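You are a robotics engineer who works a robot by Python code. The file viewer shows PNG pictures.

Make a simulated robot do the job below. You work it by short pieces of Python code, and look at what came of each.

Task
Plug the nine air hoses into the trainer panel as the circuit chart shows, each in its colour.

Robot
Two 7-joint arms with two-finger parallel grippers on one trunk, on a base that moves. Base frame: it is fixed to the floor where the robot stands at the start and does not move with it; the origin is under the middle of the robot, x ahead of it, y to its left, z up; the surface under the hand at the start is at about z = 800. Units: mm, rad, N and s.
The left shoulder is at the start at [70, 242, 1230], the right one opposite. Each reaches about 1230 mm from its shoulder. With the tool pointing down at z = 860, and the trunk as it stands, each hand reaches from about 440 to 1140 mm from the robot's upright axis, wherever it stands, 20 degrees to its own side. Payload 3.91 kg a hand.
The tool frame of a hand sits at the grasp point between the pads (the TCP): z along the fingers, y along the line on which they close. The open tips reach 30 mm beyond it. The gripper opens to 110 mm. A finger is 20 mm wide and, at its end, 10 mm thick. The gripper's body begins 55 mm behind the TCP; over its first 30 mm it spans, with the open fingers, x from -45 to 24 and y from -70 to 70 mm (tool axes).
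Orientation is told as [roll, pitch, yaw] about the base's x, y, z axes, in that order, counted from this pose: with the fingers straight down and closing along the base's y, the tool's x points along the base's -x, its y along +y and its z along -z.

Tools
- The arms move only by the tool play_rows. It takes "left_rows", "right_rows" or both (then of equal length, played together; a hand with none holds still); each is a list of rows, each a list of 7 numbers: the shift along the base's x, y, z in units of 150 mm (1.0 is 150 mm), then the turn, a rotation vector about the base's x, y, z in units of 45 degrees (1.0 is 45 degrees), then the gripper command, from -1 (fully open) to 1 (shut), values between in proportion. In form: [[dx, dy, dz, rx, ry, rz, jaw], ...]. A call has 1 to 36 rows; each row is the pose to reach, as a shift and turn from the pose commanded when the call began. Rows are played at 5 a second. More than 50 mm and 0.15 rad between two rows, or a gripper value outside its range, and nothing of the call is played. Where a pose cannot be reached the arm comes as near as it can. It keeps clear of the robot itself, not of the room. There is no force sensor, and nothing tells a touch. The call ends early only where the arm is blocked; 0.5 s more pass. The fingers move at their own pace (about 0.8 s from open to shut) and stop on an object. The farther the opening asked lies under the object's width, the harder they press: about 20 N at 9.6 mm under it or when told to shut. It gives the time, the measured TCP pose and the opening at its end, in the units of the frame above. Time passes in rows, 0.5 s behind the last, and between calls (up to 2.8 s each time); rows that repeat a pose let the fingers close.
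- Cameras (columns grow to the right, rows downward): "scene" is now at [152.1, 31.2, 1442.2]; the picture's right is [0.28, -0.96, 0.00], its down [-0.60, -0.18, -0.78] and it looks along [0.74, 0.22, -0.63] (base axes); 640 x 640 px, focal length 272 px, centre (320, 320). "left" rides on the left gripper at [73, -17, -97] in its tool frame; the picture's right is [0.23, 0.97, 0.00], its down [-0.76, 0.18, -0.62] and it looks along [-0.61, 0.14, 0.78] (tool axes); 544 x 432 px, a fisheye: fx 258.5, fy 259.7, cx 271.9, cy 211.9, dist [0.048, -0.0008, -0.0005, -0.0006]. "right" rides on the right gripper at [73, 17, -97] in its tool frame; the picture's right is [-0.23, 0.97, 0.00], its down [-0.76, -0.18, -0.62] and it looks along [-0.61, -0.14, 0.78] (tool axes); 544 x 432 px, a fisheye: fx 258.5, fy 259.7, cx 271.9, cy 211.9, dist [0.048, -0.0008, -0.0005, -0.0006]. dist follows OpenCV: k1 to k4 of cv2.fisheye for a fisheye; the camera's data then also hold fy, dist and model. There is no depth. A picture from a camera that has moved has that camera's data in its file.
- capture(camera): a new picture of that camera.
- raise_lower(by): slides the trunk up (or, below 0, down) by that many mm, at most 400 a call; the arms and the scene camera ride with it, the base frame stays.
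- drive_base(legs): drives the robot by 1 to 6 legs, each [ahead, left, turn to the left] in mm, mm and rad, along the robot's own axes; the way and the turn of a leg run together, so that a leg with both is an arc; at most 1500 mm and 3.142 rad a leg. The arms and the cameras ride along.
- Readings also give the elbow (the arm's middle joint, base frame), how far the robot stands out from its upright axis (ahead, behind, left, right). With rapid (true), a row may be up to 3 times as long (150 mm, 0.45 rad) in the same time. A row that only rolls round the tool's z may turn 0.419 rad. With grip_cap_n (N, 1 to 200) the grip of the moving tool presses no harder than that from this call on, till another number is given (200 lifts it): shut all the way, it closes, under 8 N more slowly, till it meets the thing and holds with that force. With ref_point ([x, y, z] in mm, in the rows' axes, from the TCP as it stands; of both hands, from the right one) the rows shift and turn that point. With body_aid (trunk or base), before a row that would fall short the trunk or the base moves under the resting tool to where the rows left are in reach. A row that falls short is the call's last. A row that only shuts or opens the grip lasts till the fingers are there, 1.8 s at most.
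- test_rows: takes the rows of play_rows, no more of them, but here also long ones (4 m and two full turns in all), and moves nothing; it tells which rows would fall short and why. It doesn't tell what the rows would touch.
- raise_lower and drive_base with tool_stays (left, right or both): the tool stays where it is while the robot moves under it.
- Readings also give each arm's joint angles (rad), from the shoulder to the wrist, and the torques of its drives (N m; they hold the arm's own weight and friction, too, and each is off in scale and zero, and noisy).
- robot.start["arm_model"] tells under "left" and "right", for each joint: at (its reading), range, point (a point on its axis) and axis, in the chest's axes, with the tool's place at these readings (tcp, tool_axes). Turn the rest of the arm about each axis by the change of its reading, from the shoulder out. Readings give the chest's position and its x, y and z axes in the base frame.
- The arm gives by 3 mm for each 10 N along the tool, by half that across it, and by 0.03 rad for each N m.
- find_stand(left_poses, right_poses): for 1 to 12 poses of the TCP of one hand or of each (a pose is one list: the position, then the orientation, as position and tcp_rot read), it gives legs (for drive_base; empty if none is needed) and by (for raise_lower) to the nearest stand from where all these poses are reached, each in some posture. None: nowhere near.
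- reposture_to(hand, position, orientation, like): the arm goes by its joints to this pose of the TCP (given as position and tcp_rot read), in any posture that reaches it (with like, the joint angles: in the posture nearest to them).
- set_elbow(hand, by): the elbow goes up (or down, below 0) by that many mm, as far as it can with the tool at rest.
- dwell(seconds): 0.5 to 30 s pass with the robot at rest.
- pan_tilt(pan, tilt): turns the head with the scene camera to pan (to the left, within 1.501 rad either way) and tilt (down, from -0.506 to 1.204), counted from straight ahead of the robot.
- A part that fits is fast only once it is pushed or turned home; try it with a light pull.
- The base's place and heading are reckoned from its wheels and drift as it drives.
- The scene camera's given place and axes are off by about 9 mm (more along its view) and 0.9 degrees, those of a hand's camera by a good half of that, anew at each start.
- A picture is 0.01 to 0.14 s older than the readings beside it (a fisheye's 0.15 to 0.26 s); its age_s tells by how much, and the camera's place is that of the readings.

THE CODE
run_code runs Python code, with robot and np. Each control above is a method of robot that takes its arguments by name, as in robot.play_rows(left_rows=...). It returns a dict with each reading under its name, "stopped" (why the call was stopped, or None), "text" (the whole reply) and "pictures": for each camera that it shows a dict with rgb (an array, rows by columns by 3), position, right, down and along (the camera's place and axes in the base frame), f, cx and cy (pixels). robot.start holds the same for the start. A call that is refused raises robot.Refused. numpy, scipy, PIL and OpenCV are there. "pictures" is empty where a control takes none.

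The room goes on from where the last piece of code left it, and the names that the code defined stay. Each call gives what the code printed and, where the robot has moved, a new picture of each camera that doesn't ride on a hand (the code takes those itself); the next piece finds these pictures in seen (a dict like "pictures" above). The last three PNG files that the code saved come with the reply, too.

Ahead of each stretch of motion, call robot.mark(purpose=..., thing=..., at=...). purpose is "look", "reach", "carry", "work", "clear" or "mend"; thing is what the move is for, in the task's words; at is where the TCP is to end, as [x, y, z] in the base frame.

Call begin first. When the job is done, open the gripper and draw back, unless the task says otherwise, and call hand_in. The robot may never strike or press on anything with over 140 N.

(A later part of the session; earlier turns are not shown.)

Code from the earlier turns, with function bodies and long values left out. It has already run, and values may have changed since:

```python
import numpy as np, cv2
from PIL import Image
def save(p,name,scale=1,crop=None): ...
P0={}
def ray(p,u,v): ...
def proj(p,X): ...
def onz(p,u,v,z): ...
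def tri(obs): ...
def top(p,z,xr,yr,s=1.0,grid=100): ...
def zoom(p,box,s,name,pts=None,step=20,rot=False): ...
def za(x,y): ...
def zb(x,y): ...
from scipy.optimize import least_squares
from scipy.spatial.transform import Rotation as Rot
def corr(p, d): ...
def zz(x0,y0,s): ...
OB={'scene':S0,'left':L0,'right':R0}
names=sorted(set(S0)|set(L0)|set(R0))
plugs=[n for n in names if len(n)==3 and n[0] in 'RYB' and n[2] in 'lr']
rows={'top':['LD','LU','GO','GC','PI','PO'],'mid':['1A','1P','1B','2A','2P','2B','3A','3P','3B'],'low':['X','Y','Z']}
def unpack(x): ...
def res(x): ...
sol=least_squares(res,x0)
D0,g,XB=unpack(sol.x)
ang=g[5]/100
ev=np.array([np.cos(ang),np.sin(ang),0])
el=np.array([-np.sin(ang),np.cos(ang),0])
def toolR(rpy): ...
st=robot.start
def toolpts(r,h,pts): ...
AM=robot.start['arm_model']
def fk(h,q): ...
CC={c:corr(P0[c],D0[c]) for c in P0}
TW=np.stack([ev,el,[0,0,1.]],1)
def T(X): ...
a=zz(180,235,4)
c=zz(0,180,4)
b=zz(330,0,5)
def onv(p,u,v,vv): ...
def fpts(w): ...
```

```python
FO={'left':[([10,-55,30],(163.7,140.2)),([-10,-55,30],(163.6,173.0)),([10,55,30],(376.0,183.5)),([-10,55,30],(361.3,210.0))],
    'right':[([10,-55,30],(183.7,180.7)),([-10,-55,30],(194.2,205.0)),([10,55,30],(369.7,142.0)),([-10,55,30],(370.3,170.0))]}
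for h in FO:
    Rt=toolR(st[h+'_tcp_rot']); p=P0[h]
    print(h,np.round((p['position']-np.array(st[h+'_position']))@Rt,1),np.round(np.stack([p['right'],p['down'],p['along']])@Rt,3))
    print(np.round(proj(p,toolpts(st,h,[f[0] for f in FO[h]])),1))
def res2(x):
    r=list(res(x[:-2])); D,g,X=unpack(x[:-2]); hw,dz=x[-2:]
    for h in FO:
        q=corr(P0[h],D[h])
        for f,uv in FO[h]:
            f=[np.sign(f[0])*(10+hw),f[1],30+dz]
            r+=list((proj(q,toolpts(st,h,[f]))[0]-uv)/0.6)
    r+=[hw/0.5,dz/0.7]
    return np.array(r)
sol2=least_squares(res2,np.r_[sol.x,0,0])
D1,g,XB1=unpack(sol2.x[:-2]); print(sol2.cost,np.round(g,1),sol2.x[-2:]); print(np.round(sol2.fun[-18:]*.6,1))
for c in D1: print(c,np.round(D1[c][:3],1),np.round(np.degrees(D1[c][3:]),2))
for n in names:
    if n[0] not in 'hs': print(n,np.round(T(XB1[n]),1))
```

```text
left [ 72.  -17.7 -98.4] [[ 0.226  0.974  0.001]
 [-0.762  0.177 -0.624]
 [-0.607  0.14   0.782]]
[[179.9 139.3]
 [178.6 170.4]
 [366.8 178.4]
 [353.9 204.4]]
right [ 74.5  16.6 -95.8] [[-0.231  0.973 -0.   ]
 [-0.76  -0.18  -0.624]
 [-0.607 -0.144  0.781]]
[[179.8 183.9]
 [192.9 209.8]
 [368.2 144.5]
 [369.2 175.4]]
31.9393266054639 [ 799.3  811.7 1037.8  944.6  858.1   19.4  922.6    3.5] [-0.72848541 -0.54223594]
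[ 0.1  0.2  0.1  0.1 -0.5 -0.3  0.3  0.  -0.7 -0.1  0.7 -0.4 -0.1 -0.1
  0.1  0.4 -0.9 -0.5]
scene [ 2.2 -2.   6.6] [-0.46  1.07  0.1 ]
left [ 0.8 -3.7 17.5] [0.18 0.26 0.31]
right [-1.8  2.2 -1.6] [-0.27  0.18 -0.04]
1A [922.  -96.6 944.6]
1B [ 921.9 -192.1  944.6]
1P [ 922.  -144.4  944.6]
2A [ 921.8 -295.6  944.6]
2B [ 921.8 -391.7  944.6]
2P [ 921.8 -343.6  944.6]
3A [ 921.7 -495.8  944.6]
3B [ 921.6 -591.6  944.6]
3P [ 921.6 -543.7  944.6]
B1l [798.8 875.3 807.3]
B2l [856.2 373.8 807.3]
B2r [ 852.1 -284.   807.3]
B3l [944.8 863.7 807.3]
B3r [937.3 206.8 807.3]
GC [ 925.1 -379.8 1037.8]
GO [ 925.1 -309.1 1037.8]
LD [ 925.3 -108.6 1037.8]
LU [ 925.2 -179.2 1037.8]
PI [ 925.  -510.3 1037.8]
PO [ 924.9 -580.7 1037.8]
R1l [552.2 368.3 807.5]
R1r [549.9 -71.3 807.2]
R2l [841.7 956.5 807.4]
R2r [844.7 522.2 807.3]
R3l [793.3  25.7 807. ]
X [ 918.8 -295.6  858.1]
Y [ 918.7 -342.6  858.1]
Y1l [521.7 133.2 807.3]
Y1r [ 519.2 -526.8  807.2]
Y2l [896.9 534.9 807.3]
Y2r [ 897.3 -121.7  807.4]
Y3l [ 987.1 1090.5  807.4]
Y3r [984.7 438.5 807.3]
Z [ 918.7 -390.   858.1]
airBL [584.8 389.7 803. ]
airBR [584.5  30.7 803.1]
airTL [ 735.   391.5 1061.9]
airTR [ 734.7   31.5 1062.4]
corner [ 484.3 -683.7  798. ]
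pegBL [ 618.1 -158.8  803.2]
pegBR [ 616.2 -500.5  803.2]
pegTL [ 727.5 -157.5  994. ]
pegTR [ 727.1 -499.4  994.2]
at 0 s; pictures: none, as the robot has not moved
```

```python
def Rz(a): return np.array([[np.cos(a),-np.sin(a),0],[np.sin(a),np.cos(a),0],[0,0,1.]])
def Rx(a): return np.array([[1,0,0],[0,np.cos(a),-np.sin(a)],[0,np.sin(a),np.cos(a)]])
def Ry(a): return np.array([[np.cos(a),0,np.sin(a)],[0,1,0],[-np.sin(a),0,np.cos(a)]])
rad=np.radians
class G: pass
G.base=np.array([0,0,-ang])   # odometry frame -> table frame (dx,dy,angle)
G.D=dict(D1); G.last=robot.start; G.pics=[]; G.jaw={'left':110.,'right':110.}; G.stop=0; G.zt=799.5; G.log=[]
def o2w(X,b=None):
    b=G.base if b is None else b
    return np.asarray(X)@Rz(b[2]).T+[b[0],b[1],0]
def w2o(X): return (np.asarray(X)-[G.base[0],G.base[1],0])@Rz(G.base[2])
def camw(p,cam,D=None,b=None):
    b=G.base if b is None else b
    q=corr(p,G.D[cam] if D is None else D); R=Rz(b[2])
    q['position']=o2w(q['position'],b)
    for k in ('right','down','along'): q[k]=R@q[k]
    return q
def pose(h,r=None,b=None):
    r=G.last if r is None else r; b=G.base if b is None else b
    return o2w(r[h+'_position'],b),Rz(b[2])@toolR(r[h+'_tcp_rot'])
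def cap(cam):
    r=robot.capture(camera=cam); p=r['pictures'][cam]
    rd=r if 'left_position' in r else G.last
    G.pics.append(dict(cam=cam,raw=p,rd={k:v for k,v in rd.items() if k not in('pictures','text')},stop=G.stop,obs={}))
    q=camw(p,cam); q['id']=len(G.pics)-1
    return q
for c in P0: G.pics.append(dict(cam=c,raw=P0[c],rd={k:v for k,v in st.items() if k not in('pictures','text')},stop=0,obs=dict(OB[c])))
LM={n:T(XB1[n]) for n in names}
def chest(r=None):
    r=G.last if r is None else r
    return o2w(r['chest position']),Rz(G.base[2])@np.array(r['chest axes']).T
def gp(P,yaw,th=25,roll=0,a=-1.5,h=None,el_=0):
    """tool pose for a plug with body centre P, nose along yaw (deg); tip centre a along, h above the plug's axis"""
    t=rad(th); h=(1.5+10*np.sin(t)-8) if h is None else h
    Rg=Rz(rad(yaw))@Ry(-rad(el_))@Rx(rad(roll)); Rt=np.array([[-np.cos(t),0,np.sin(t)],[0,1,0],[-np.sin(t),0,-np.cos(t)]])
    R=Rg@Rt
    return np.asarray(P,float)+Rg@[a,0,h]-30*R[:,2],R
# obstacles: name, centre, half sizes, rotation
def box(n,lo,hi): lo=np.array(lo,float);hi=np.array(hi,float); return (n,(lo+hi)/2,(hi-lo)/2,np.eye(3))
def sign(n,v0,v1,z1,l0,l1):
    L=np.hypot(v1-v0,z1-802); t=np.arctan2(v1-v0,z1-802)
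    return [(n,np.array([(v0+v1)/2+1,(l0+l1)/2,(802+z1)/2]),np.array([3,(l1-l0)/2,L/2]),Ry(t)),box(n+'foot',[v0,l0,800],[v1+22,l1,804]),box(n+'prop',[v0+0.6*(v1-v0),l0+60,800],[v1+5,l1-60,802+0.55*(z1-802)])]
OBS=[box('table',[484,-684,760],[1020,2200,799.5]),box('wall',[1019,-2000,0],[1200,3000,3000]),box('plate',[952,-648,800],[1019,-33,1128]),
 box('supply',[920,-416,843],[955,-264,905]),box('pegs',[545,815,800],[775,1120,875]),box('board',[528,484,800],[780,778,812])]
for l0 in (-144,-344,-544): OBS+=[box('valve',[920,l0-76,930],[955,l0+76,992]),box('top',[920,l0-76,1024],[955,l0+76,1086]),box('gadget',[925,l0-20,1086],[955,l0+20,1135])]
OBS+=sign('PEG',617,727.5,994,-500,-157)+sign('AIR',584,735,1062,31,391)
def sdf(X,o):
    d=np.abs((X-o[1])@o[3])-o[2]
    return np.linalg.norm(np.maximum(d,0),axis=-1)+np.minimum(d.max(-1),0)
def gridbox(lo,hi,n):
    g=np.stack(np.meshgrid(*[np.linspace(a,b,k) for a,b,k in zip(lo,hi,n)]),-1).reshape(-1,3); return g
def body(h,p,R,elbow,sh,w):
    s=1 if h=='right' else -1; parts={}
    al=np.array([-.607,-.142*s,.781]);dn=np.array([-.761,-.178*s,-.624]);rt=np.cross(dn,al)
    cb=gridbox([-13,-13,-28],[13,13,3],[3,3,3]); cam=np.array([73,17*s,-97])+cb@np.stack([rt,dn,al])
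    hw=max(60,w/2+15)
    parts['cam']=(cam,0); parts['housing']=(np.vstack([gridbox([-24,-60,-108],[24,60,-55],[4,9,5]),gridbox([-45,-25,-108],[-24,25,-55],[2,4,4]),gridbox([-12,-hw,-70],[12,hw,-45],[2,2,3])]),0)
    parts['finger']=(np.vstack([gridbox([-10,sg*w/2,5],[10,sg*(w/2+10),30],[3,2,3]) for sg in(1,-1)]+[gridbox([-10,sg*w/2,-55],[10,sg*(w/2+15),5],[2,2,4]) for sg in(1,-1)]),0)
    parts['flange']=(np.array([[0,0,-120.],[0,0,-140]]),42); parts['wrist']=(np.array([[0,0,-190.]]),63)
    out={k:(p+v[0]@R.T,v[1]) for k,v in parts.items()}
    wr=p-190*R[:,2]
    if elbow is not None:
        out['forearm']=(wr+np.linspace(.08,1,22)[:,None]*(elbow-wr),np.linspace(52,72,22))
        out['upper']=(elbow+np.linspace(0,1,12)[:,None]*(sh-elbow),80)
    return out
def clear(h,p,R,elbow=None,sh=None,w=30,skip=()):
    res={}
    for k,(X,r) in body(h,p,R,elbow,sh,w).items():
        for o in OBS:
            if (k,o[0]) in skip: continue
            d=(sdf(X,o)-r).min()
            if d<res.get((k,o[0]),1e9): res[(k,o[0])]=d
    return res
def ikstep(h,q,p,R,ch,it=30):
    c,C=ch; pc=(p-c)@C; Rc=C.T@R; q=np.array(q,float); rg=np.array(AM[h]['range'])
    for _ in range(it):
        p0,R0,P,A=fk(h,q); e=np.r_[pc-p0,300*Rot.from_matrix(Rc@R0.T).as_rotvec()]
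        if np.linalg.norm(e)<0.3: break
        J=np.vstack([np.cross(A,p0-P).T,300*A.T])
        Wi=np.diag(np.clip(np.minimum(q-rg[:,0],rg[:,1]-q)/0.3,0.02,1))
        dq=Wi@J.T@np.linalg.solve(J@Wi@J.T+100*np.eye(6),e); m=np.abs(dq).max()
        q=np.clip(q+dq*min(1,0.2/m),rg[:,0],rg[:,1])
    p0,R0,P,A=fk(h,q)
    return q,np.linalg.norm(e),c+C@P[3],c+C@P[1]
from scipy.spatial.transform import Slerp
def dense(wps,step=40,rstep=0.13,blend=40,n=None,ease=True):
    """wps: list of (p,R,w[,speed factor]); returns evenly timed samples with rounded corners"""
    ts=[0]
    for a,b in zip(wps[:-1],wps[1:]):
        f=b[3] if len(b)>3 else 1
        ts.append(ts[-1]+max(np.linalg.norm(b[0]-a[0])/step,Rot.from_matrix(b[1]@a[1].T).magnitude()/rstep,1e-3)/f)
    ts=np.array(ts); N=n or int(np.ceil(ts[-1]+(1.5 if ease and ts[-1]>1.5 else 0)))
    u=np.arange(1,N+1)/N
    if ease and N>3:
        k=min(1.5/N,0.4); vm=1/(1-k)
        u=np.where(u<k,vm*u*u/(2*k),np.where(u>1-k,1-vm*(1-u)**2/(2*k),vm*(u-k/2)))
    tt=np.clip(u*ts[-1],0,ts[-1])
    Ps=np.array([w[0] for w in wps]); Ws=np.array([w[2] for w in wps]); sl=Slerp(ts,Rot.from_matrix([w[1] for w in wps]))
    return [(np.array([np.interp(t,ts,Ps[:,i]) for i in range(3)]),sl(t).as_matrix(),np.interp(t,ts,Ws)) for t in tt]
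def sim(h,wps,q=None,ch=None,skip=(),show=5,start=None):
    q=G.last[h+'_joint angles'] if q is None else q; ch=chest() if ch is None else ch
    s=(*pose(h),G.jaw[h]) if start is None else start
    path=dense([s]+wps,step=20,rstep=0.07,ease=False); worst={}; em=0
    for i,(p,R,w) in enumerate(path):
        q,e,eb,sh=ikstep(h,q,p,R,ch); em=max(em,e)
        for k,d in clear(h,p,R,eb,sh,w,skip).items():
            if d<worst.get(k,(1e9,))[0]: worst[k]=(d,i)
    print(h,'q',np.round(q,2),'elbow',np.round(eb),'err',round(em,1),'|',', '.join(f'{k[0]}/{k[1]} {d:.0f}@{i}/{len(path)}' for k,(d,i) in sorted(worst.items(),key=lambda x:x[1][0])[:show]))
    return q,path[-1]
print(pose('left')[0],pose('right')[0],chest()[0])
for up in (0,120,240):
    c,C=chest(); ch=(c+[0,0,up],C); p,R=pose('right'); s=(p+[0,0,up],R,110)
    B=LM['B2r']
    q,s2=sim('right',[(*gp(B+[-10,0,330],-70),60),(*gp(B+[-5,0,100],-90),36),(*gp(B,-90),36)],ch=ch,start=s,show=7)
    q,s2=sim('right',[(*gp(B+[-5,20,200],-80),16),(*gp(LM['1A']+[-70,0,60],0),16),(*gp(LM['1A']+[-14,0,0],0),16)],q=q,ch=ch,start=s2,show=7)
```

```text
[ 582.26345535  458.36810378 1173.2       ] [ 648.41102169 -201.08557122 1216.7       ] [   9.23080065    2.86396918 1229.6       ]
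right q [ 1.07  0.34 -1.21  1.34 -2.42  1.9  -0.94] elbow [ 449. -486.  994.] err 0.3 | forearm/PEG -49@32/33, finger/table 1@32/33, wrist/top 6@31/33, wrist/valve 6@32/33, housing/supply 8@32/33, housing/valve 9@32/33, housing/top 13@27/33
right q [ 1.2   0.29 -1.21  1.5  -2.29  1.51 -2.25] elbow [ 486. -464. 1050.] err 0.3 | forearm/PEG -34@0/35, finger/valve 4@34/35, wrist/top 7@0/35, housing/top 9@34/35, housing/valve 9@0/35, housing/supply 10@0/35, wrist/valve 14@0/35
right q [ 0.94  0.28 -1.17  1.2  -2.56  1.77 -0.99] elbow [ 428. -450. 1052.] err 0.3 | forearm/PEG -34@32/33, finger/table 1@32/33, wrist/top 6@31/33, wrist/valve 6@32/33, housing/supply 8@32/33, housing/valve 9@32/33, housing/top 13@27/33
right q [ 1.12  0.29 -1.31  1.43 -2.36  1.35 -2.23] elbow [ 470. -460. 1128.] err 0.3 | forearm/PEG -18@0/35, finger/valve 4@34/35, wrist/top 7@0/35, housing/top 9@34/35, housing/valve 9@0/35, housing/supply 10@0/35, wrist/valve 14@0/35
right q [ 0.86  0.19 -1.15  0.97 -2.66  1.59 -1.03] elbow [ 416. -400. 1130.] err 0.0 | forearm/PEG -12@34/35, finger/table 1@34/35, wrist/top 6@33/35, wrist/valve 6@34/35, housing/supply 8@34/35, housing/valve 9@34/35, housing/top 13@29/35
right q [ 1.02  0.25 -1.36  1.31 -2.44  1.2  -2.24] elbow [ 452. -438. 1199.] err 0.3 | forearm/PEG 2@0/35, finger/valve 4@34/35, wrist/top 7@0/35, housing/top 9@34/35, housing/valve 9@0/35, housing/supply 10@0/35, wrist/valve 14@0/35
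at 0 s; pictures: none, as the robot has not moved
```

```python
def swivel(h,q):
    p0,R0,P,A=fk(h,q); u=P[5]-P[1];u/=np.linalg.norm(u); up=np.array([0,0,1.])-u*u[2]; up/=np.linalg.norm(up)
    out=np.cross(up,u)*(1 if h=='left' else -1); e=P[3]-P[1]
    return np.degrees(np.arctan2(e@up,e@out))   # 0: elbow out to the side, 90: up
def ik_sw(h,p,R,sw,ch,q0=None,tries=12):
    c,C=ch; pc=(p-c)@C; Rc=C.T@R; rg=np.array(AM[h]['range']); sols=[]; rs=np.random.RandomState(0)
    def f(q):
        p0,R0,P,A=fk(h,q); return np.r_[pc-p0,300*Rot.from_matrix(Rc@R0.T).as_rotvec(),3*(swivel(h,q)-sw)]
    for k in range(tries):
        s=np.clip(q0,rg[:,0]+.01,rg[:,1]-.01) if (q0 is not None and k==0) else rg[:,0]+(rg[:,1]-rg[:,0])*rs.uniform(.15,.85,7)
        r=least_squares(f,s,bounds=(rg[:,0],rg[:,1]),max_nfev=40)
        if r.cost<1 and not any(np.abs(r.x-x).max()<.05 for x in sols): sols.append(r.x)
    return sols
def post(h,p,R,ch,sws=(20,40,60,80),w=30):
    for sw in sws:
        for q in ik_sw(h,p,R,sw,ch):
            _,e,eb,sh=ikstep(h,q,p,R,ch); cl=clear(h,p,R,eb,sh,w); k=min([k for k in cl if k[0] in('forearm','upper')],key=cl.get)
            print('  ',h,sw,np.round(q,2),np.round(eb),k,round(cl[k]))
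c,C=chest(); ch=(c+[0,0,150],C)
for nm,h,pr in [('B2r','right',gp(LM['B2r'],-90)),('1A','right',gp(LM['1A']-[14,0,0],0)),('R3r','right',gp(LM['R3l']-[0,436,0],-90,roll=0)),('X','right',gp(LM['X']-[14,0,0],0)),('R3l','left',gp(LM['R3l'],90)),('1P','left',gp(LM['1P']-[14,0,0],0))]:
    print(nm); post(h,*pr,ch,sws=(30,60))
print(swivel('left',st['left_joint angles']),swivel('right',st['right_joint angles']))
```

```text
B2r
   right 30 [ 1.46  0.2  -2.2   1.15  1.41 -1.25  2.46] [ 526. -431. 1297.] ('forearm', 'PEG') 35
   right 30 [ 1.46  0.2  -2.2   1.15 -1.73  1.25 -0.68] [ 526. -431. 1297.] ('forearm', 'PEG') 35
1A
   right 30 [ 1.65  0.18 -2.17  1.41  1.27 -0.81  1.26] [ 535. -422. 1401.] ('forearm', 'gadget') 85
   right 30 [ 1.65  0.18 -2.17  1.41 -1.87  0.81 -1.88] [ 536. -422. 1401.] ('forearm', 'gadget') 85
R3r
   right 30 [ 1.48  0.43 -2.21  1.34  1.3  -1.21  2.46] [ 473. -544. 1314.] ('forearm', 'PEG') 0
   right 30 [ 1.48  0.43 -2.21  1.34 -1.84  1.21 -0.68] [ 473. -544. 1314.] ('forearm', 'PEG') 0
X
   right 30 [ 1.55  0.41 -2.2   1.36  1.22 -0.66  1.06] [ 482. -535. 1347.] ('forearm', 'PEG') 49
   right 30 [ 1.55  0.41 -2.2   1.37 -1.92  0.66 -2.08] [ 482. -535. 1347.] ('forearm', 'PEG') 49
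R3l
   left 30 [ 1.5   0.37 -2.23  1.45  1.46 -1.31  2.92] [ 650.  292. 1320.] ('forearm', 'AIR') -24
   left 30 [ 1.5   0.37 -2.23  1.45 -1.68  1.31 -0.22] [ 650.  292. 1320.] ('forearm', 'AIR') -24
1P
   left 30 [ 1.66  0.3  -2.18  1.46  1.22 -0.94  1.58] [ 657.  252. 1405.] ('forearm', 'gadget') 76
   left 30 [ 1.66  0.3  -2.18  1.46 -1.93  0.94 -1.56] [ 657.  252. 1405.] ('forearm', 'gadget') 76
15.130426921319852 -20.275095164449723
at 0 s; pictures: none, as the robot has not moved
```

```python
LM['R3r']=LM['R3l']-[0,436,0]; LM['B1r']=LM['B1l']-[0,657,0]
C0=np.array(st['chest axes']).T
def stand(v,l,up,hd=0): return (np.array([v,l,1229.6+up])+Rz(rad(hd))@[9,6,0],Rz(rad(hd))@C0)
def best(h,p,R,ch,sw,w=30,flip=False):
    q0=np.array([1.4,.3,-2.1,1.4,1.3,-1.0,1.8]) if flip else np.array([1.4,.3,-2.1,1.4,-1.8,1.0,-1.3])
    s=ik_sw(h,p,R,sw,ch,q0,tries=1)
    if not s: return 'none'
    q=s[0]; _,e,eb,sh=ikstep(h,q,p,R,ch); cl=clear(h,p,R,eb,sh,w); k=min([k for k in cl if k[0] in('forearm','upper')],key=cl.get)
    return f'{np.round(q,1)} {k[1]} {cl[k]:.0f}'
keys=[('B2r','right',gp(LM['B2r'],-90)),('1A','right',gp(LM['1A']-[14,0,0],0)),('R3r','right',gp(LM['R3r'],-90,roll=6)),('X','right',gp(LM['X']-[14,0,0],0)),('PO','right',gp(LM['PO']-[14,0,0],0)),('R3l','left',gp(LM['R3l'],90)),('Z','left',gp(LM['Z']-[14,0,0],0)),('LD','left',gp(LM['LD']-[14,0,0],0)),('R1l','left',gp(LM['R1l'],90)),('R1r','right',gp(LM['R1r'],-90)),('Y1r','right',gp(LM['Y1r'],-90)),('B2l','left',gp(LM['B2l'],90))]
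for S in [(120,-230,240),(200,-230,240),(200,-130,160)]:
    print(S); ch=stand(*S)
    for nm,h,pr in keys: print('  ',nm,h,'|',best(h,*pr,ch,15),'|',best(h,*pr,ch,35))
```

```text
(120, -230, 240)
   B2r right | [ 1.3  0.2 -2.   1.4 -1.9  1.4 -0.3] top 29 | [ 1.4  0.1 -2.4  1.4 -1.7  1.2 -0.2] top 26
   1A right | [ 1.4  0.2 -2.   1.5 -2.2  1.1 -1.5] gadget 70 | [ 1.6  0.  -2.3  1.5 -2.1  0.9 -1.3] gadget 70
   R3r right | [ 1.2  0.5 -2.   1.6 -2.2  1.4 -0.1] PEG -6 | [ 1.4  0.4 -2.4  1.6 -2.   1.2 -0. ] PEG 2
   X right | [ 1.3  0.5 -2.   1.6 -2.4  1.  -1.6] PEG 56 | [ 1.5  0.3 -2.4  1.6 -2.3  0.8 -1.3] PEG 64
   PO right | [ 1.5  1.  -2.   1.9 -2.2  0.9 -2. ] gadget 130 | [ 1.9  0.9 -2.5  1.9 -2.1  0.7 -1.8] gadget 133
   R3l left | [ 1.2  0.6 -2.   1.6 -2.1  1.4 -0.3] AIR -36 | [ 1.4  0.5 -2.4  1.6 -1.9  1.2 -0.2] AIR -5
   Z left | [ 1.3  0.1 -2.1  1.4 -2.3  1.  -1.5] PEG 58 | [ 1.5 -0.  -2.3  1.4 -2.1  0.8 -1.3] PEG 64
   LD left | [ 1.5  0.6 -2.   1.9 -2.2  1.1 -1.7] gadget 124 | [ 1.8  0.5 -2.3  1.9 -2.1  0.8 -1.5] gadget 127
   R1l left | [ 0.   1.3 -0.8  2.  -2.6  1.3 -0.7] AIR 109 | [ 1.1  1.3 -2.1  2.  -2.5  1.2 -0.5] AIR 105
   R1r right | [ 1.3 -0.1 -2.3  1.6 -1.8  1.4  0.4] AIR 84 | [ 1.4 -0.3 -2.5  1.6 -1.6  1.1  0.4] AIR 86
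   Y1r right | [ 1.1  0.8 -2.1  2.1 -2.4  1.5  0. ] PEG 142 | [ 1.4  0.6 -2.5  2.1 -2.3  1.3  0.3] PEG 138
   B2l left | [ 1.   1.  -1.7  1.4 -2.2  1.2 -0.9] AIR -29 | [ 1.3  0.9 -2.2  1.4 -2.   1.  -0.8] AIR -4
(200, -230, 240)
   B2r right | [ 1.3  0.3 -2.1  1.5 -2.   1.4 -0.1] top 23 | [ 1.4  0.1 -2.4  1.5 -1.7  1.2 -0. ] top 20
   1A right | [ 1.4  0.2 -2.1  1.7 -2.3  1.2 -1.3] gadget 63 | [ 1.6  0.  -2.3  1.7 -2.2  0.9 -1.1] gadget 65
   R3r right | [ 1.2  0.5 -2.1  1.8 -2.2  1.4  0. ] PEG -2 | [ 1.5  0.4 -2.4  1.8 -2.1  1.2  0.2] PEG 6
   X right | [ 1.3  0.5 -2.1  1.8 -2.5  1.  -1.4] PEG 60 | [ 1.5  0.4 -2.4  1.8 -2.5  0.9 -1.1] top 60
   PO right | [ 1.5  1.1 -2.   2.  -2.3  1.  -1.9] gadget 129 | [ 1.9  0.9 -2.6  2.  -2.3  0.7 -1.7] gadget 131
   R3l left | [ 1.2  0.7 -2.   1.8 -2.2  1.4 -0.2] AIR -26 | [ 1.4  0.5 -2.4  1.8 -2.   1.2 -0. ] AIR 4
   Z left | [ 1.3  0.1 -2.1  1.6 -2.3  1.1 -1.3] top 59 | [ 1.5 -0.1 -2.4  1.6 -2.2  0.9 -1.1] top 58
   LD left | [ 1.5  0.7 -2.   2.  -2.3  1.1 -1.5] gadget 121 | [ 1.8  0.5 -2.4  2.  -2.3  0.9 -1.3] gadget 124
   R1l left | [-0.5  1.2 -0.4  2.1 -2.7  1.3 -0.7] AIR 110 | [ 0.5  1.4 -1.6  2.1 -2.6  1.2 -0.5] AIR 105
   R1r right | [ 1.3 -0.2 -2.3  1.7 -1.8  1.4  0.5] AIR 79 | [ 1.4 -0.4 -2.5  1.7 -1.6  1.1  0.6] AIR 81
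   Y1r right | [ 1.   0.9 -2.2  2.2 -2.5  1.5  0.2] PEG 137 | none
   B2l left | [ 0.9  1.1 -1.6  1.6 -2.3  1.3 -0.8] AIR -26 | [ 1.3  1.  -2.2  1.6 -2.1  1.1 -0.7] AIR 4
(200, -130, 160)
   B2r right | [ 1.3  0.5 -2.   1.8 -2.   1.5 -0.2] top 25 | [ 1.6  0.4 -2.4  1.8 -1.8  1.2 -0.1] top 21
   1A right | [ 1.5  0.4 -2.   1.9 -2.3  1.2 -1.4] gadget 65 | [ 1.8  0.2 -2.3  1.9 -2.2  1.  -1.2] gadget 66
   R3r right | [ 1.3  0.8 -2.   2.  -2.3  1.5 -0.1] PEG -7 | [ 1.6  0.6 -2.4  2.  -2.1  1.2  0.1] PEG 3
   X right | [ 1.4  0.7 -2.   2.  -2.5  1.  -1.6] PEG 55 | [ 1.7  0.6 -2.4  2.  -2.4  0.9 -1.3] top 64
   PO right | [ 1.8  1.3 -2.1  2.  -2.1  0.9 -2.2] gadget 131 | none
   R3l left | [ 1.3  0.5 -2.1  1.9 -2.   1.5 -0. ] AIR -14 | [ 1.6  0.4 -2.4  1.9 -1.8  1.2  0.1] AIR 8
   Z left | [ 1.4 -0.1 -2.   1.5 -2.2  1.2 -1.3] top 58 | [ 1.6 -0.2 -2.3  1.5 -2.   1.  -1.2] top 59
   LD left | [ 1.6  0.5 -2.   2.  -2.1  1.2 -1.5] gadget 117 | [ 1.9  0.4 -2.3  2.  -2.1  1.  -1.3] gadget 122
   R1l left | [ 0.   1.3 -0.9  2.3 -2.6  1.5 -0.5] AIR 102 | [ 1.4  1.3 -2.4  2.3 -2.5  1.3 -0.2] AIR 97
   R1r right | [ 1.4 -0.  -2.3  2.  -1.8  1.4  0.6] AIR 75 | [ 1.6 -0.2 -2.4  2.  -1.7  1.1  0.7] AIR 78
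   Y1r right | [ 0.7  1.2 -1.8  2.4 -2.6  1.6 -0.2] PEG 148 | [ 1.4  1.1 -2.5  2.4 -2.5  1.4  0.1] PEG 142
   B2l left | [ 1.2  1.1 -1.8  1.8 -2.2  1.4 -0.6] AIR -25 | [ 1.6  0.9 -2.4  1.8 -2.1  1.2 -0.5] AIR 11
at 0 s; pictures: none, as the robot has not moved
```

```python
sc=camw(P0['scene'],'scene')
p,R=pose('right'); wr=p-190*R[:,2]; eb=o2w(st['right_elbow'])
u=(eb-wr)/np.linalg.norm(eb-wr); pts=[]
for s in (0,40,80,120,160,200,240,280):
    c_=wr+u*s; d=c_-sc['position']; n=np.cross(u,d); n/=np.linalg.norm(n)
    for r in (-60,-40,0,40,60): pts.append(c_+n*r)
zoom(sc,(430,70,640,300),5,'a.png',proj(sc,np.array(pts)));
```

```text
at 0 s; pictures: a.png
```

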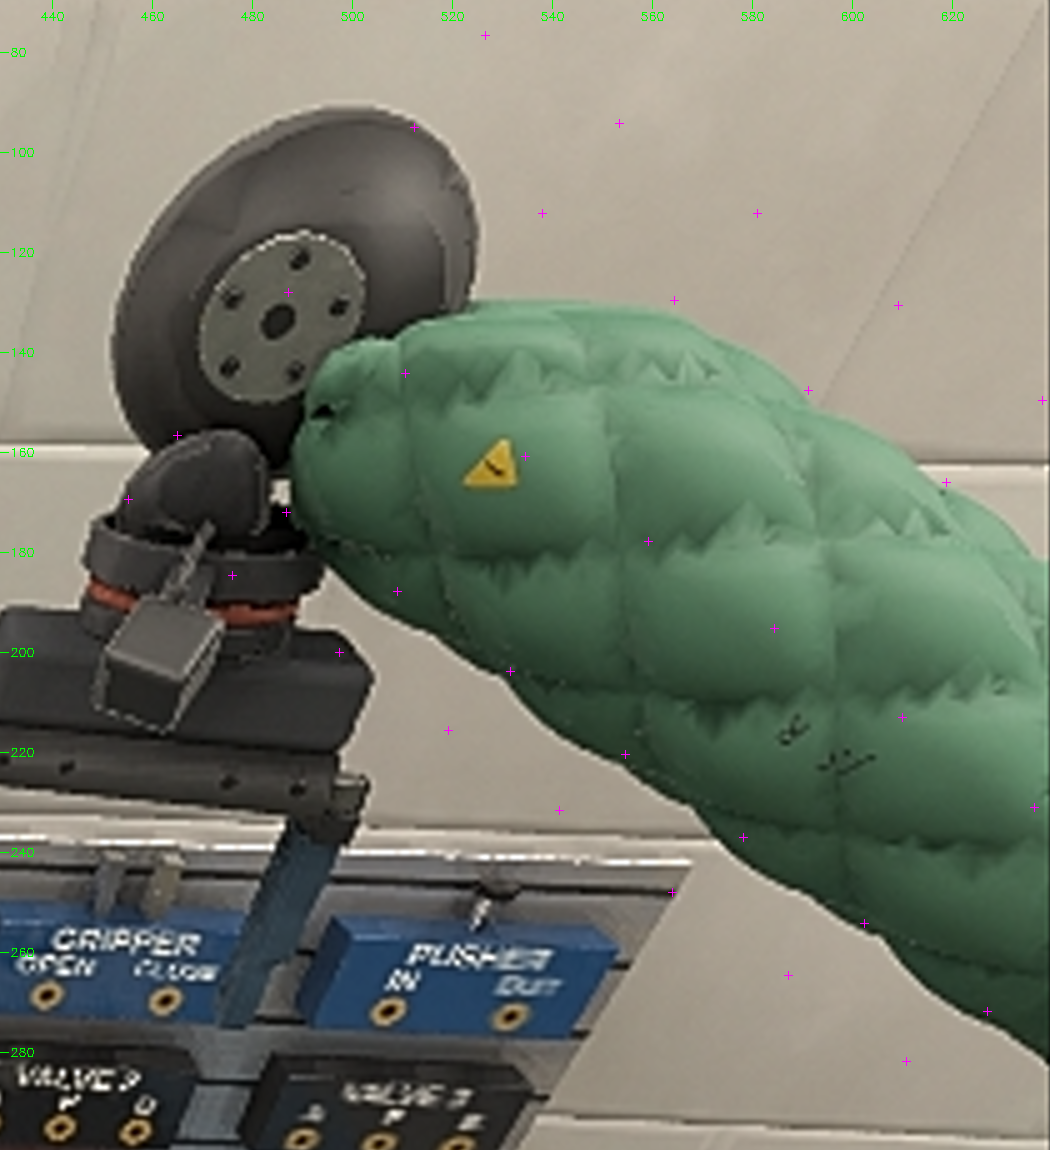

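```python
def upd(r,tag=''):
    G.last=r; G.log.append((tag,{k:v for k,v in r.items() if k not in('pictures','text')}))
    if r.get('stopped'): print('STOPPED:',r['stopped'])
    return r
def basew(r=None):
    r=G.last if r is None else r; x,y,t=r['robot x, y, heading']; return np.r_[o2w([x,y,0])[:2],t+G.base[2]]
def drive(v,l,hd=0,**kw):
    b=basew(); d=Rz(-b[2])[:2,:2]@(np.array([v,l])-b[:2]); t=rad(hd)-b[2]
    if abs(t)>1e-4: d=np.linalg.solve(np.array([[np.sin(t),-(1-np.cos(t))],[1-np.cos(t),np.sin(t)]])/t,d)
    r=upd(robot.drive_base(legs=[[float(d[0]),float(d[1]),float(t)]],**kw),'drive'); G.stop+=1
    G.bases[G.stop]=G.base.copy()
    print('base',np.round(basew(),3)); return r
G.bases={0:G.base.copy()}
def mark(purpose,thing,p): robot.mark(purpose=purpose,thing=thing,at=[float(x) for x in np.round(w2o(p),1)])
mark('reach','blue air hose',gp(LM['B2r'],-90)[0])
r=upd(robot.raise_lower(by=240)); r=drive(150,-200)
print(r['text'])
```

```text
base [ 1.55108e+02 -1.96109e+02  5.00000e-03]
t: 6.3
left_position: [553.8, 484.3, 1413.4]
left_tcp_rot: [-0.001, 0.001, 0.201]
left_gripper_width: 110.2
left_joint angles: [0.464, 1.976, -0.393, 2.222, 1.918, -1.431, 0.461]
left_joint torques: [12.0, 39.11, 22.12, -6.55, 0.14, 0.23, 0.28]
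left_elbow: [51.5, 574.6, 1663.7]
right_position: [868.0, -99.5, 1454.1]
right_tcp_rot: [-0.003, 0.003, 0.2]
right_gripper_width: 109.9
right_joint angles: [1.456, 0.579, -1.068, 1.958, -1.496, 2.012, -1.772]
right_joint torques: [49.44, 1.1, 15.15, 1.45, 0.32, 0.85, -0.66]
right_elbow: [822.0, -555.2, 1432.0]
trunk travel left (down, up): [-914.0, 26.0]
robot x, y, heading: [190.2, -162.3, 0.2]
stands out: [731.0, 270.0, 844.0, 600.0]
chest position: [201.3, -156.0, 1468.6]
chest axes: [[0.9802, 0.198, -0.0081], [-0.198, 0.9802, -0.0022], [0.0075, 0.0037, 1.0]]
head pan, tilt: [0.288, 0.675]
at 6 s; pictures: scene
```

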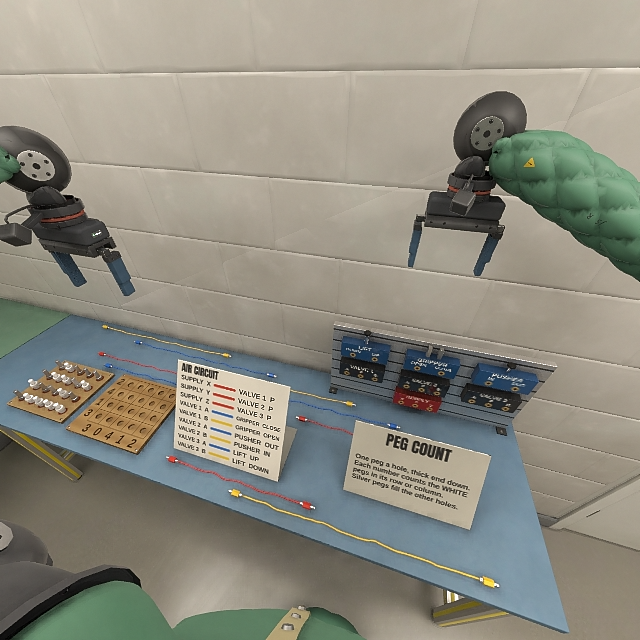

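```python
s=cap('scene'); pl=cap('left'); pr=cap('right')
allp=np.array(list(LM.values()))
zoom(s,(280,315,580,540),5,'a.png',proj(s,allp));
zoom(pr,(100,0,500,300),3.5,'b.png',proj(pr,allp));
zoom(pl,(0,0,544,300),2.8,'c.png',proj(pl,allp));
print(robot.capture(camera='scene').keys())
```

```text
dict_keys(['stopped', 'text', 'taken', 'pictures'])
at 6 s; pictures: a.png, b.png, c.png
```

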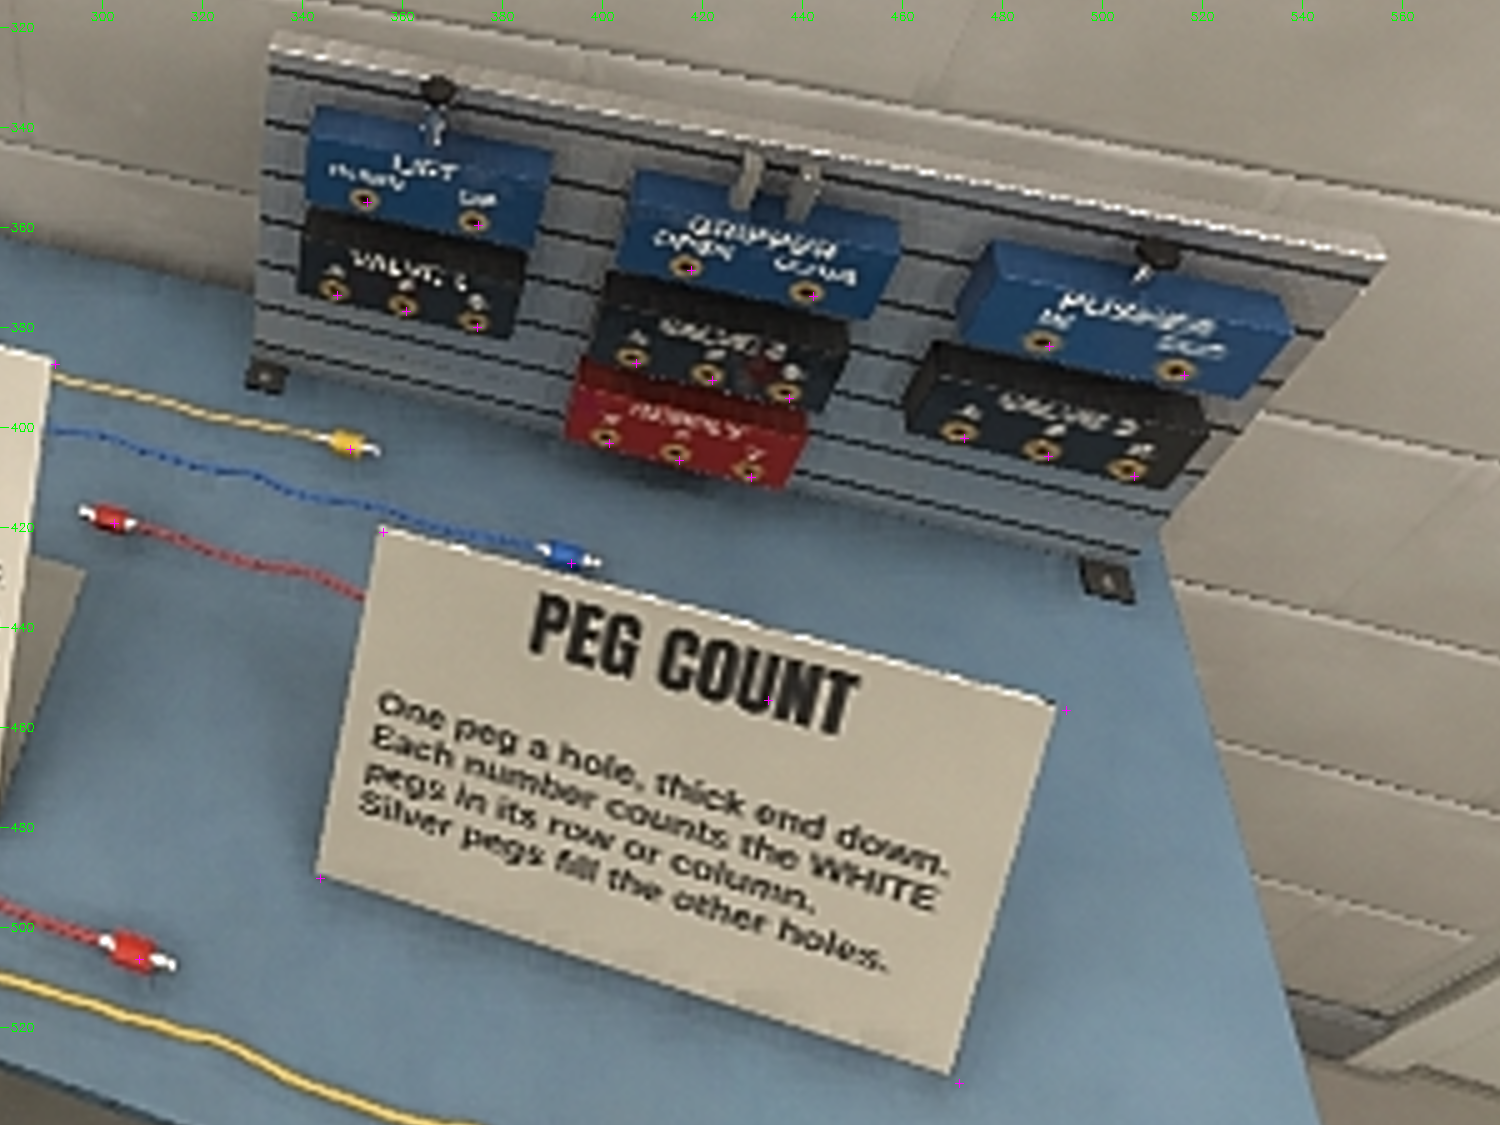

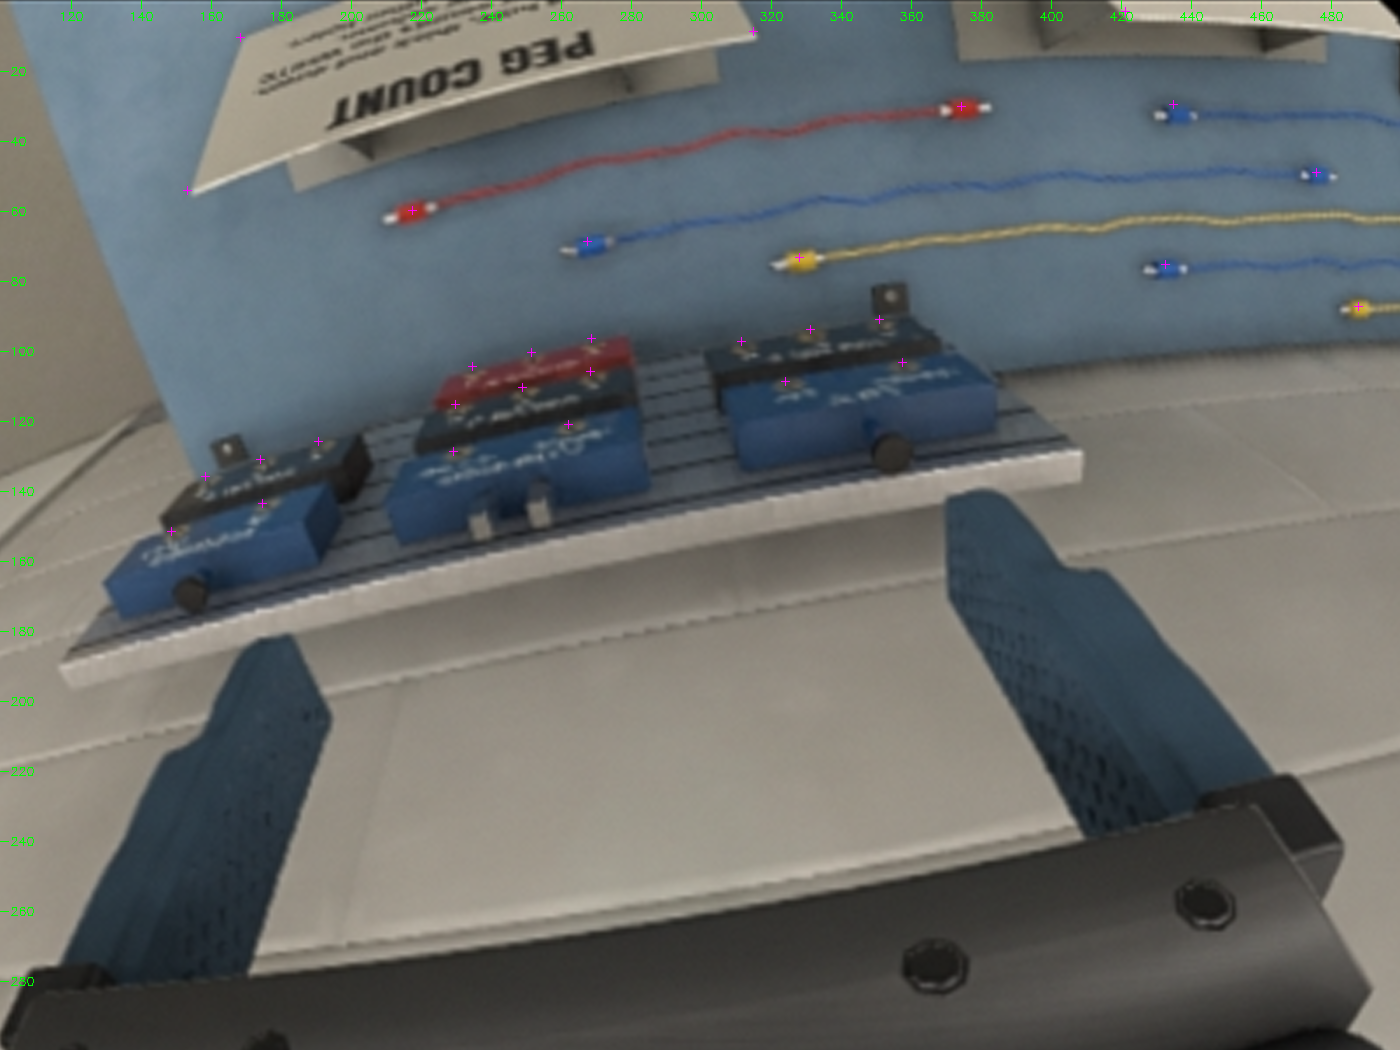

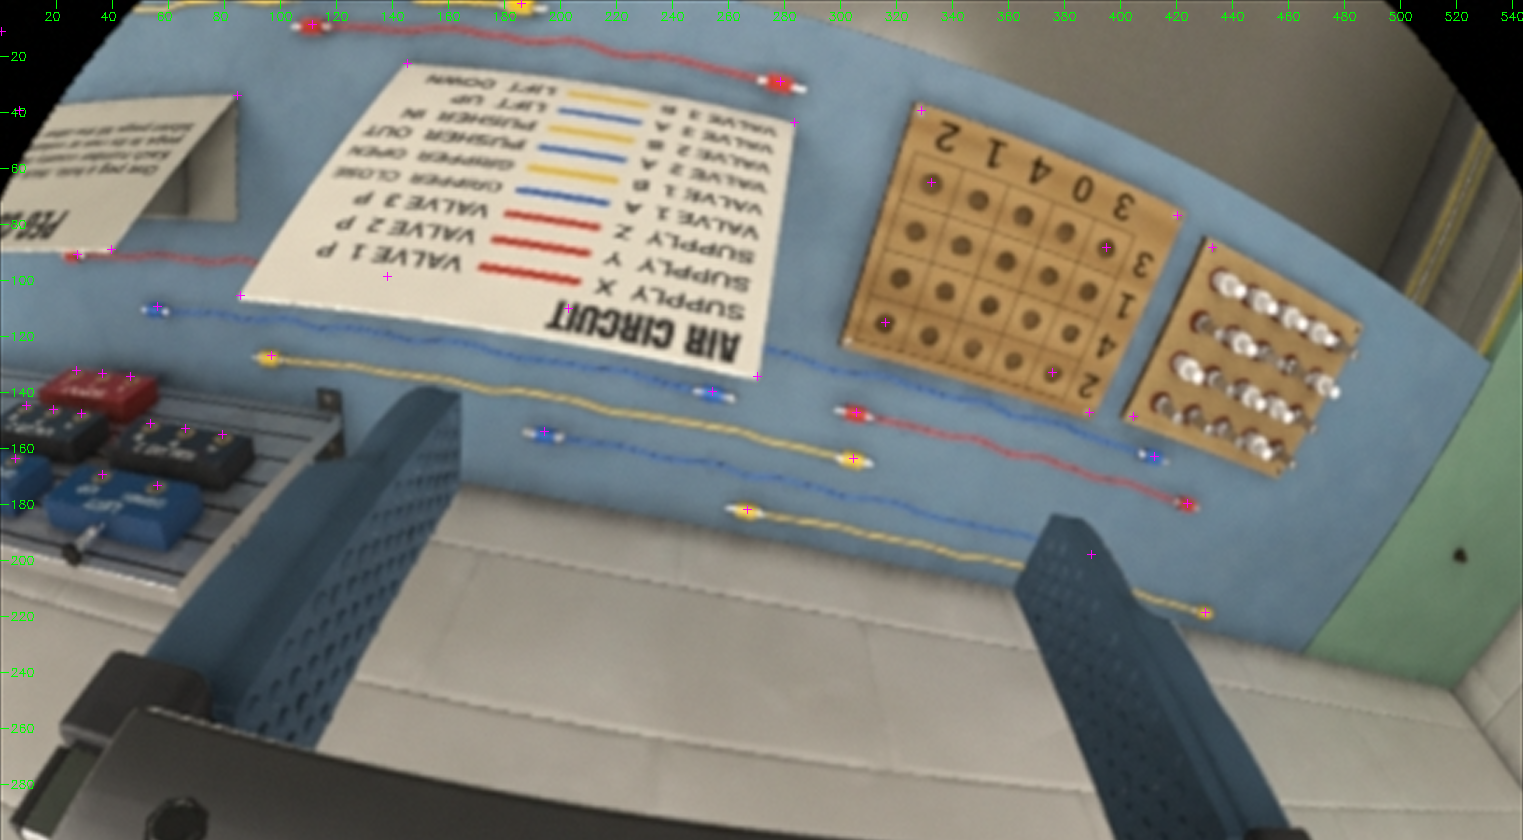

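```python
PORTS=rows['top']+rows['mid']+rows['low']
def patch(q,X,e1,e2,half,s):
    g=np.arange(-half*s,half*s+1)/s; A,B=np.meshgrid(g,g)
    W=X+A[...,None]*e1+B[...,None]*e2
    uv=proj(q,W).astype(np.float32)
    return cv2.remap(q['rgb'],uv[...,0],uv[...,1],cv2.INTER_CUBIC,borderMode=cv2.BORDER_CONSTANT),g
def subpix(m,j,i):
    def f(a,b,c): 
        d=a-2*b+c; return 0 if d>=0 else 0.5*(a-c)/d
    if 0<j<m.shape[0]-1 and 0<i<m.shape[1]-1: return j+f(m[j-1,i],m[j,i],m[j+1,i]),i+f(m[j,i-1],m[j,i],m[j,i+1])
    return j,i
G.ring=(3.8,9.0)
def findport(q,X,sr=8):
    s=3; uv=proj(q,X); H,W=q['rgb'].shape[:2]
    if not(5<uv[0]<W-5 and 5<uv[1]<H-5): return None
    e1=np.array([0,-1.,0]);e2=np.array([0,0,-1.])
    im,g=patch(q,X,e1,e2,12+sr,s); f=im.astype(np.float32); m=np.minimum(f[...,0],f[...,1]*1.3)-0.6*f[...,2]
    m=np.clip(m,0,None)
    gg=np.arange(-12*s,12*s+1)/s; r=np.hypot(*np.meshgrid(gg,gg)); t=((r>G.ring[0])&(r<G.ring[1])).astype(np.float32)
    s1=1/np.linalg.norm(proj(q,X+e1)-uv); s2=1/np.linalg.norm(proj(q,X+e2)-uv)
    t=cv2.GaussianBlur(t,(0,0),sigmaX=0.7*s1*s,sigmaY=0.7*s2*s)
    c=cv2.matchTemplate(m,t,cv2.TM_CCOEFF_NORMED); j,i=np.unravel_index(c.argmax(),c.shape); sc_=c.max(); j,i=subpix(c,j,i)
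    Y=X+e1*(i/s-sr)+e2*(j/s-sr)
    return proj(q,Y),float(sc_),Y
def colmask(rgb,col):
    f=rgb.astype(np.float32); R,Gc,B=f[...,0],f[...,1],f[...,2]; S=R+Gc+B+30
    if col=='R': return (R-np.maximum(Gc,B))/S*3
    if col=='Y': return (np.minimum(R,Gc*1.2)-B)/S*3
    if col=='B': return (B-0.5*(R+Gc)-0.14*S/1.5)/S*3*1.5
def findplug(q,X,col,yaw=90,sr=12):
    s=2; uv=proj(q,X); H,W=q['rgb'].shape[:2]
    if not(6<uv[0]<W-6 and 6<uv[1]<H-6): return None
    ax=np.array([np.cos(rad(yaw)),np.sin(rad(yaw)),0]); d=X-q['position']; n=np.cross(ax,d); n/=np.linalg.norm(n)
    im,g=patch(q,X,ax,n,20+sr,s); m=np.clip(colmask(im,col),0,0.9)
    gg=np.arange(-20*s,20*s+1)/s; A,B=np.meshgrid(gg,gg); t=((abs(A)<=12)&(abs(B)<=8)).astype(np.float32)
    s1=1/np.linalg.norm(proj(q,X+ax)-uv); s2=1/np.linalg.norm(proj(q,X+n)-uv)
    t=cv2.GaussianBlur(t,(0,0),sigmaX=0.7*s1*s,sigmaY=0.7*s2*s)
    c=cv2.matchTemplate(m,t,cv2.TM_CCOEFF_NORMED); j,i=np.unravel_index(c.argmax(),c.shape); sc_=c.max(); j,i=subpix(c,j,i)
    Y=X+ax*(i/s-sr)+n*(j/s-sr)
    return proj(q,Y),float(sc_),Y
G.still=set(plugs)|{'R3r','B1r'}; G.free=set(PORTS)
def picw(i): 
    P=G.pics[i]; q=camw(P['raw'],P['cam'],b=G.bases[P['stop']]); q['id']=i; return q
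def auto(q,th=0.72,sr=8,thp=0.8):
    ob=G.pics[q['id']]['obs']; txt=[]
    for n in sorted(G.free):
        d=LM[n]-q['position']
        if d[0]/np.linalg.norm(d)<0.35: continue
        f=findport(q,LM[n],sr)
        if f and f[1]>th: ob[n]=tuple(f[0]); txt.append(f'{n}:{f[1]:.2f}{np.round(f[2]-LM[n],1)[1:]}')
    for n in sorted(G.still):
        f=findplug(q,LM[n],n[0],sr=sr+4)
        if f and f[1]>thp: ob[n]=tuple(f[0]); txt.append(f'{n}:{f[1]:.2f}{np.round(f[2]-LM[n],1)}')
    print(G.pics[q['id']]['cam'],q['id'],' '.join(txt))
for i in range(6): auto(picw(i))
```

```text
scene 0 1A:0.94[0.8 0.1] 1B:0.93[0.9 0.4] 1P:0.93[0.9 0.3] 2A:0.94[ 0.6 -0.1] 2B:0.94[0.7 0.2] 2P:0.93[0.6 0.1] 3A:0.96[0.6 0.4] 3B:0.96[0.2 0.1] 3P:0.95[0.3 0.3] GC:0.98[ 0.4 -0.2] GO:0.98[-0.1 -0.1] LD:0.97[-0.1 -0.4] LU:0.98[ 0.5 -0.2] PI:0.98[ 0.  -0.1] PO:0.98[-0.  -0.1] X:0.88[1.5 0.3] Y:0.88[0.8 0.1] Z:0.91[ 0.3 -0.4] B1l:0.92[-1.1  1.4 -1.1] B3l:0.90[-0.7 -0.6 -0.9] R1l:0.97[-0.6  0.  -0.3] R1r:0.97[-0.5  2.3 -0.3] R2l:0.95[-0.3 -0.2 -0.3] R2r:0.85[-0.3  4.3 -0.3] R3l:0.96[-0.6  1.6 -0.6] Y1l:0.97[0.1 0.5 0. ] Y1r:0.97[-0.3  0.2 -0.2] Y2r:0.98[0.3 0.5 0.4] Y3l:0.96[-0.  -0.1 -0. ]
left 1 1B:0.93[-0.4  1.1] B1l:0.96[-0.5 -0.3 -0.3] B2l:0.91[ 0.1 -0.2  0.1] R1l:0.98[0.2 0.  0. ] R1r:0.95[-1.4 -2.7 -0.1] R2l:0.96[ 0.2 -1.6  0.2] R2r:0.96[-0.4 -0.2 -0.3] Y1l:0.96[ 0.3 -1.5  0. ] Y2l:0.97[-0.7 -0.7 -0.6] Y3l:0.97[-0.4 -1.5 -0.4] Y3r:0.96[ 0.  -1.2  0. ]
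right 2 1A:0.98[-0.4 -0.2] 1B:0.97[-0.2  0. ] 1P:0.98[-0.2 -0.2] 2A:0.97[-0.4 -0.1] 2B:0.95[-0.  -0.2] 2P:0.96[-0.3 -0.4] 3A:0.94[0.4 0.3] 3P:0.92[0.2 0.8] LD:0.72[-0.2 -1.7] X:0.97[-0.1  0.3] Y:0.97[-0.5 -0. ] Z:0.95[-0.5 -0.3] B2r:0.94[0.3 0.4 0.2] B3r:0.94[-0.5 -0.3 -0.3] R3l:0.98[-1.4  1.1 -0.6] Y1r:0.97[-0.9 -1.9  0.1] Y2r:0.98[-0.6  0.  -0.4] Y3r:0.97[-1.4 -1.1 -1.1]
scene 3 1A:0.94[2.9 5.5] 1B:0.95[3.2 5.2] 1P:0.95[3.2 5.2] 2A:0.94[3.6 5. ] 2B:0.92[4.6 4.8] 2P:0.95[3.9 4.8] 3A:0.95[5.1 4.7] 3B:0.95[5.4 5.2] 3P:0.94[5.3 4.8] GC:0.97[4.6 2.4] GO:0.96[3.8 2.7] LD:0.96[2.4 2.1] LU:0.97[3.3 2.5] PI:0.98[5.  2.2] PO:0.96[5.4 2.2] X:0.86[3.8 6.1] Y:0.85[3.8 6.9] Z:0.87[3.6 6.2] B1l:0.94[1.  3.4 0.5] B2r:0.91[3.3 5.1 2. ] B3l:0.92[1.3 1.  0.9] B3r:0.81[3.1 3.5 2.2] R1l:0.97[2.2 2.  0.6] R1r:0.97[2.3 4.5 0.6] R2l:0.96[2.2 3.4 1.3] R3l:0.97[2.1 3.6 1.1] Y1l:0.98[3.3 2.5 0.8] Y1r:0.97[3.1 4.1 0.7] Y2r:0.97[2.8 3.8 1.8] Y3l:0.95[2.  3.6 1.5] Y3r:0.96[2.4 2.5 1.9]
left 4 1A:0.88[5.8 7.7] 1B:0.90[6.3 7.2] 1P:0.88[6.5 7.3] 2A:0.85[5.8 5.4] 2B:0.88[6.3 8. ] 2P:0.80[5.9 5.3] GO:0.89[0.8 3.9] LD:0.90[1.6 4. ] LU:0.87[2.2 3.4] X:0.72[8. 8.] B1l:0.95[0.8 0.3 0.3] B2l:0.91[2.5 0.5 1. ] B2r:0.96[ 3.7 -3.2  1.5] B3r:0.89[3.6 0.6 1.9] R1l:0.97[ 1.9 -0.2 -0.1] R1r:0.98[ 1.3 -0.9 -0. ] R2l:0.98[ 1.5 -0.6  0.6] R2r:0.97[1.4 0.  0.5] R3r:0.90[ 1.7 -9.8  0.6] Y2l:0.98[ 1.1 -0.1  0.5] Y2r:0.98[ 2.9 -1.6  1.4] Y3l:0.98[ 1.  -0.9  0.6] Y3r:0.98[2.2 0.3 1.3]
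right 5 B1r:0.94[8.6 4.3 0.4] B2l:0.96[2.5 1.9 0.3] B2r:0.93[4.3 2.3 0.5] B3r:0.96[3.9 1.9 0.9] R2r:0.96[1.2 1.7 0.1] R3l:0.98[1.9 2.4 0.1] R3r:0.97[ 1.2 -0.8  0.1] Y2l:0.97[0.9 0.1 0.2] Y2r:0.98[3.2 1.9 0.6] Y3r:0.97[2.2 1.  0.7]
at 6 s; pictures: none, as the robot has not moved
```

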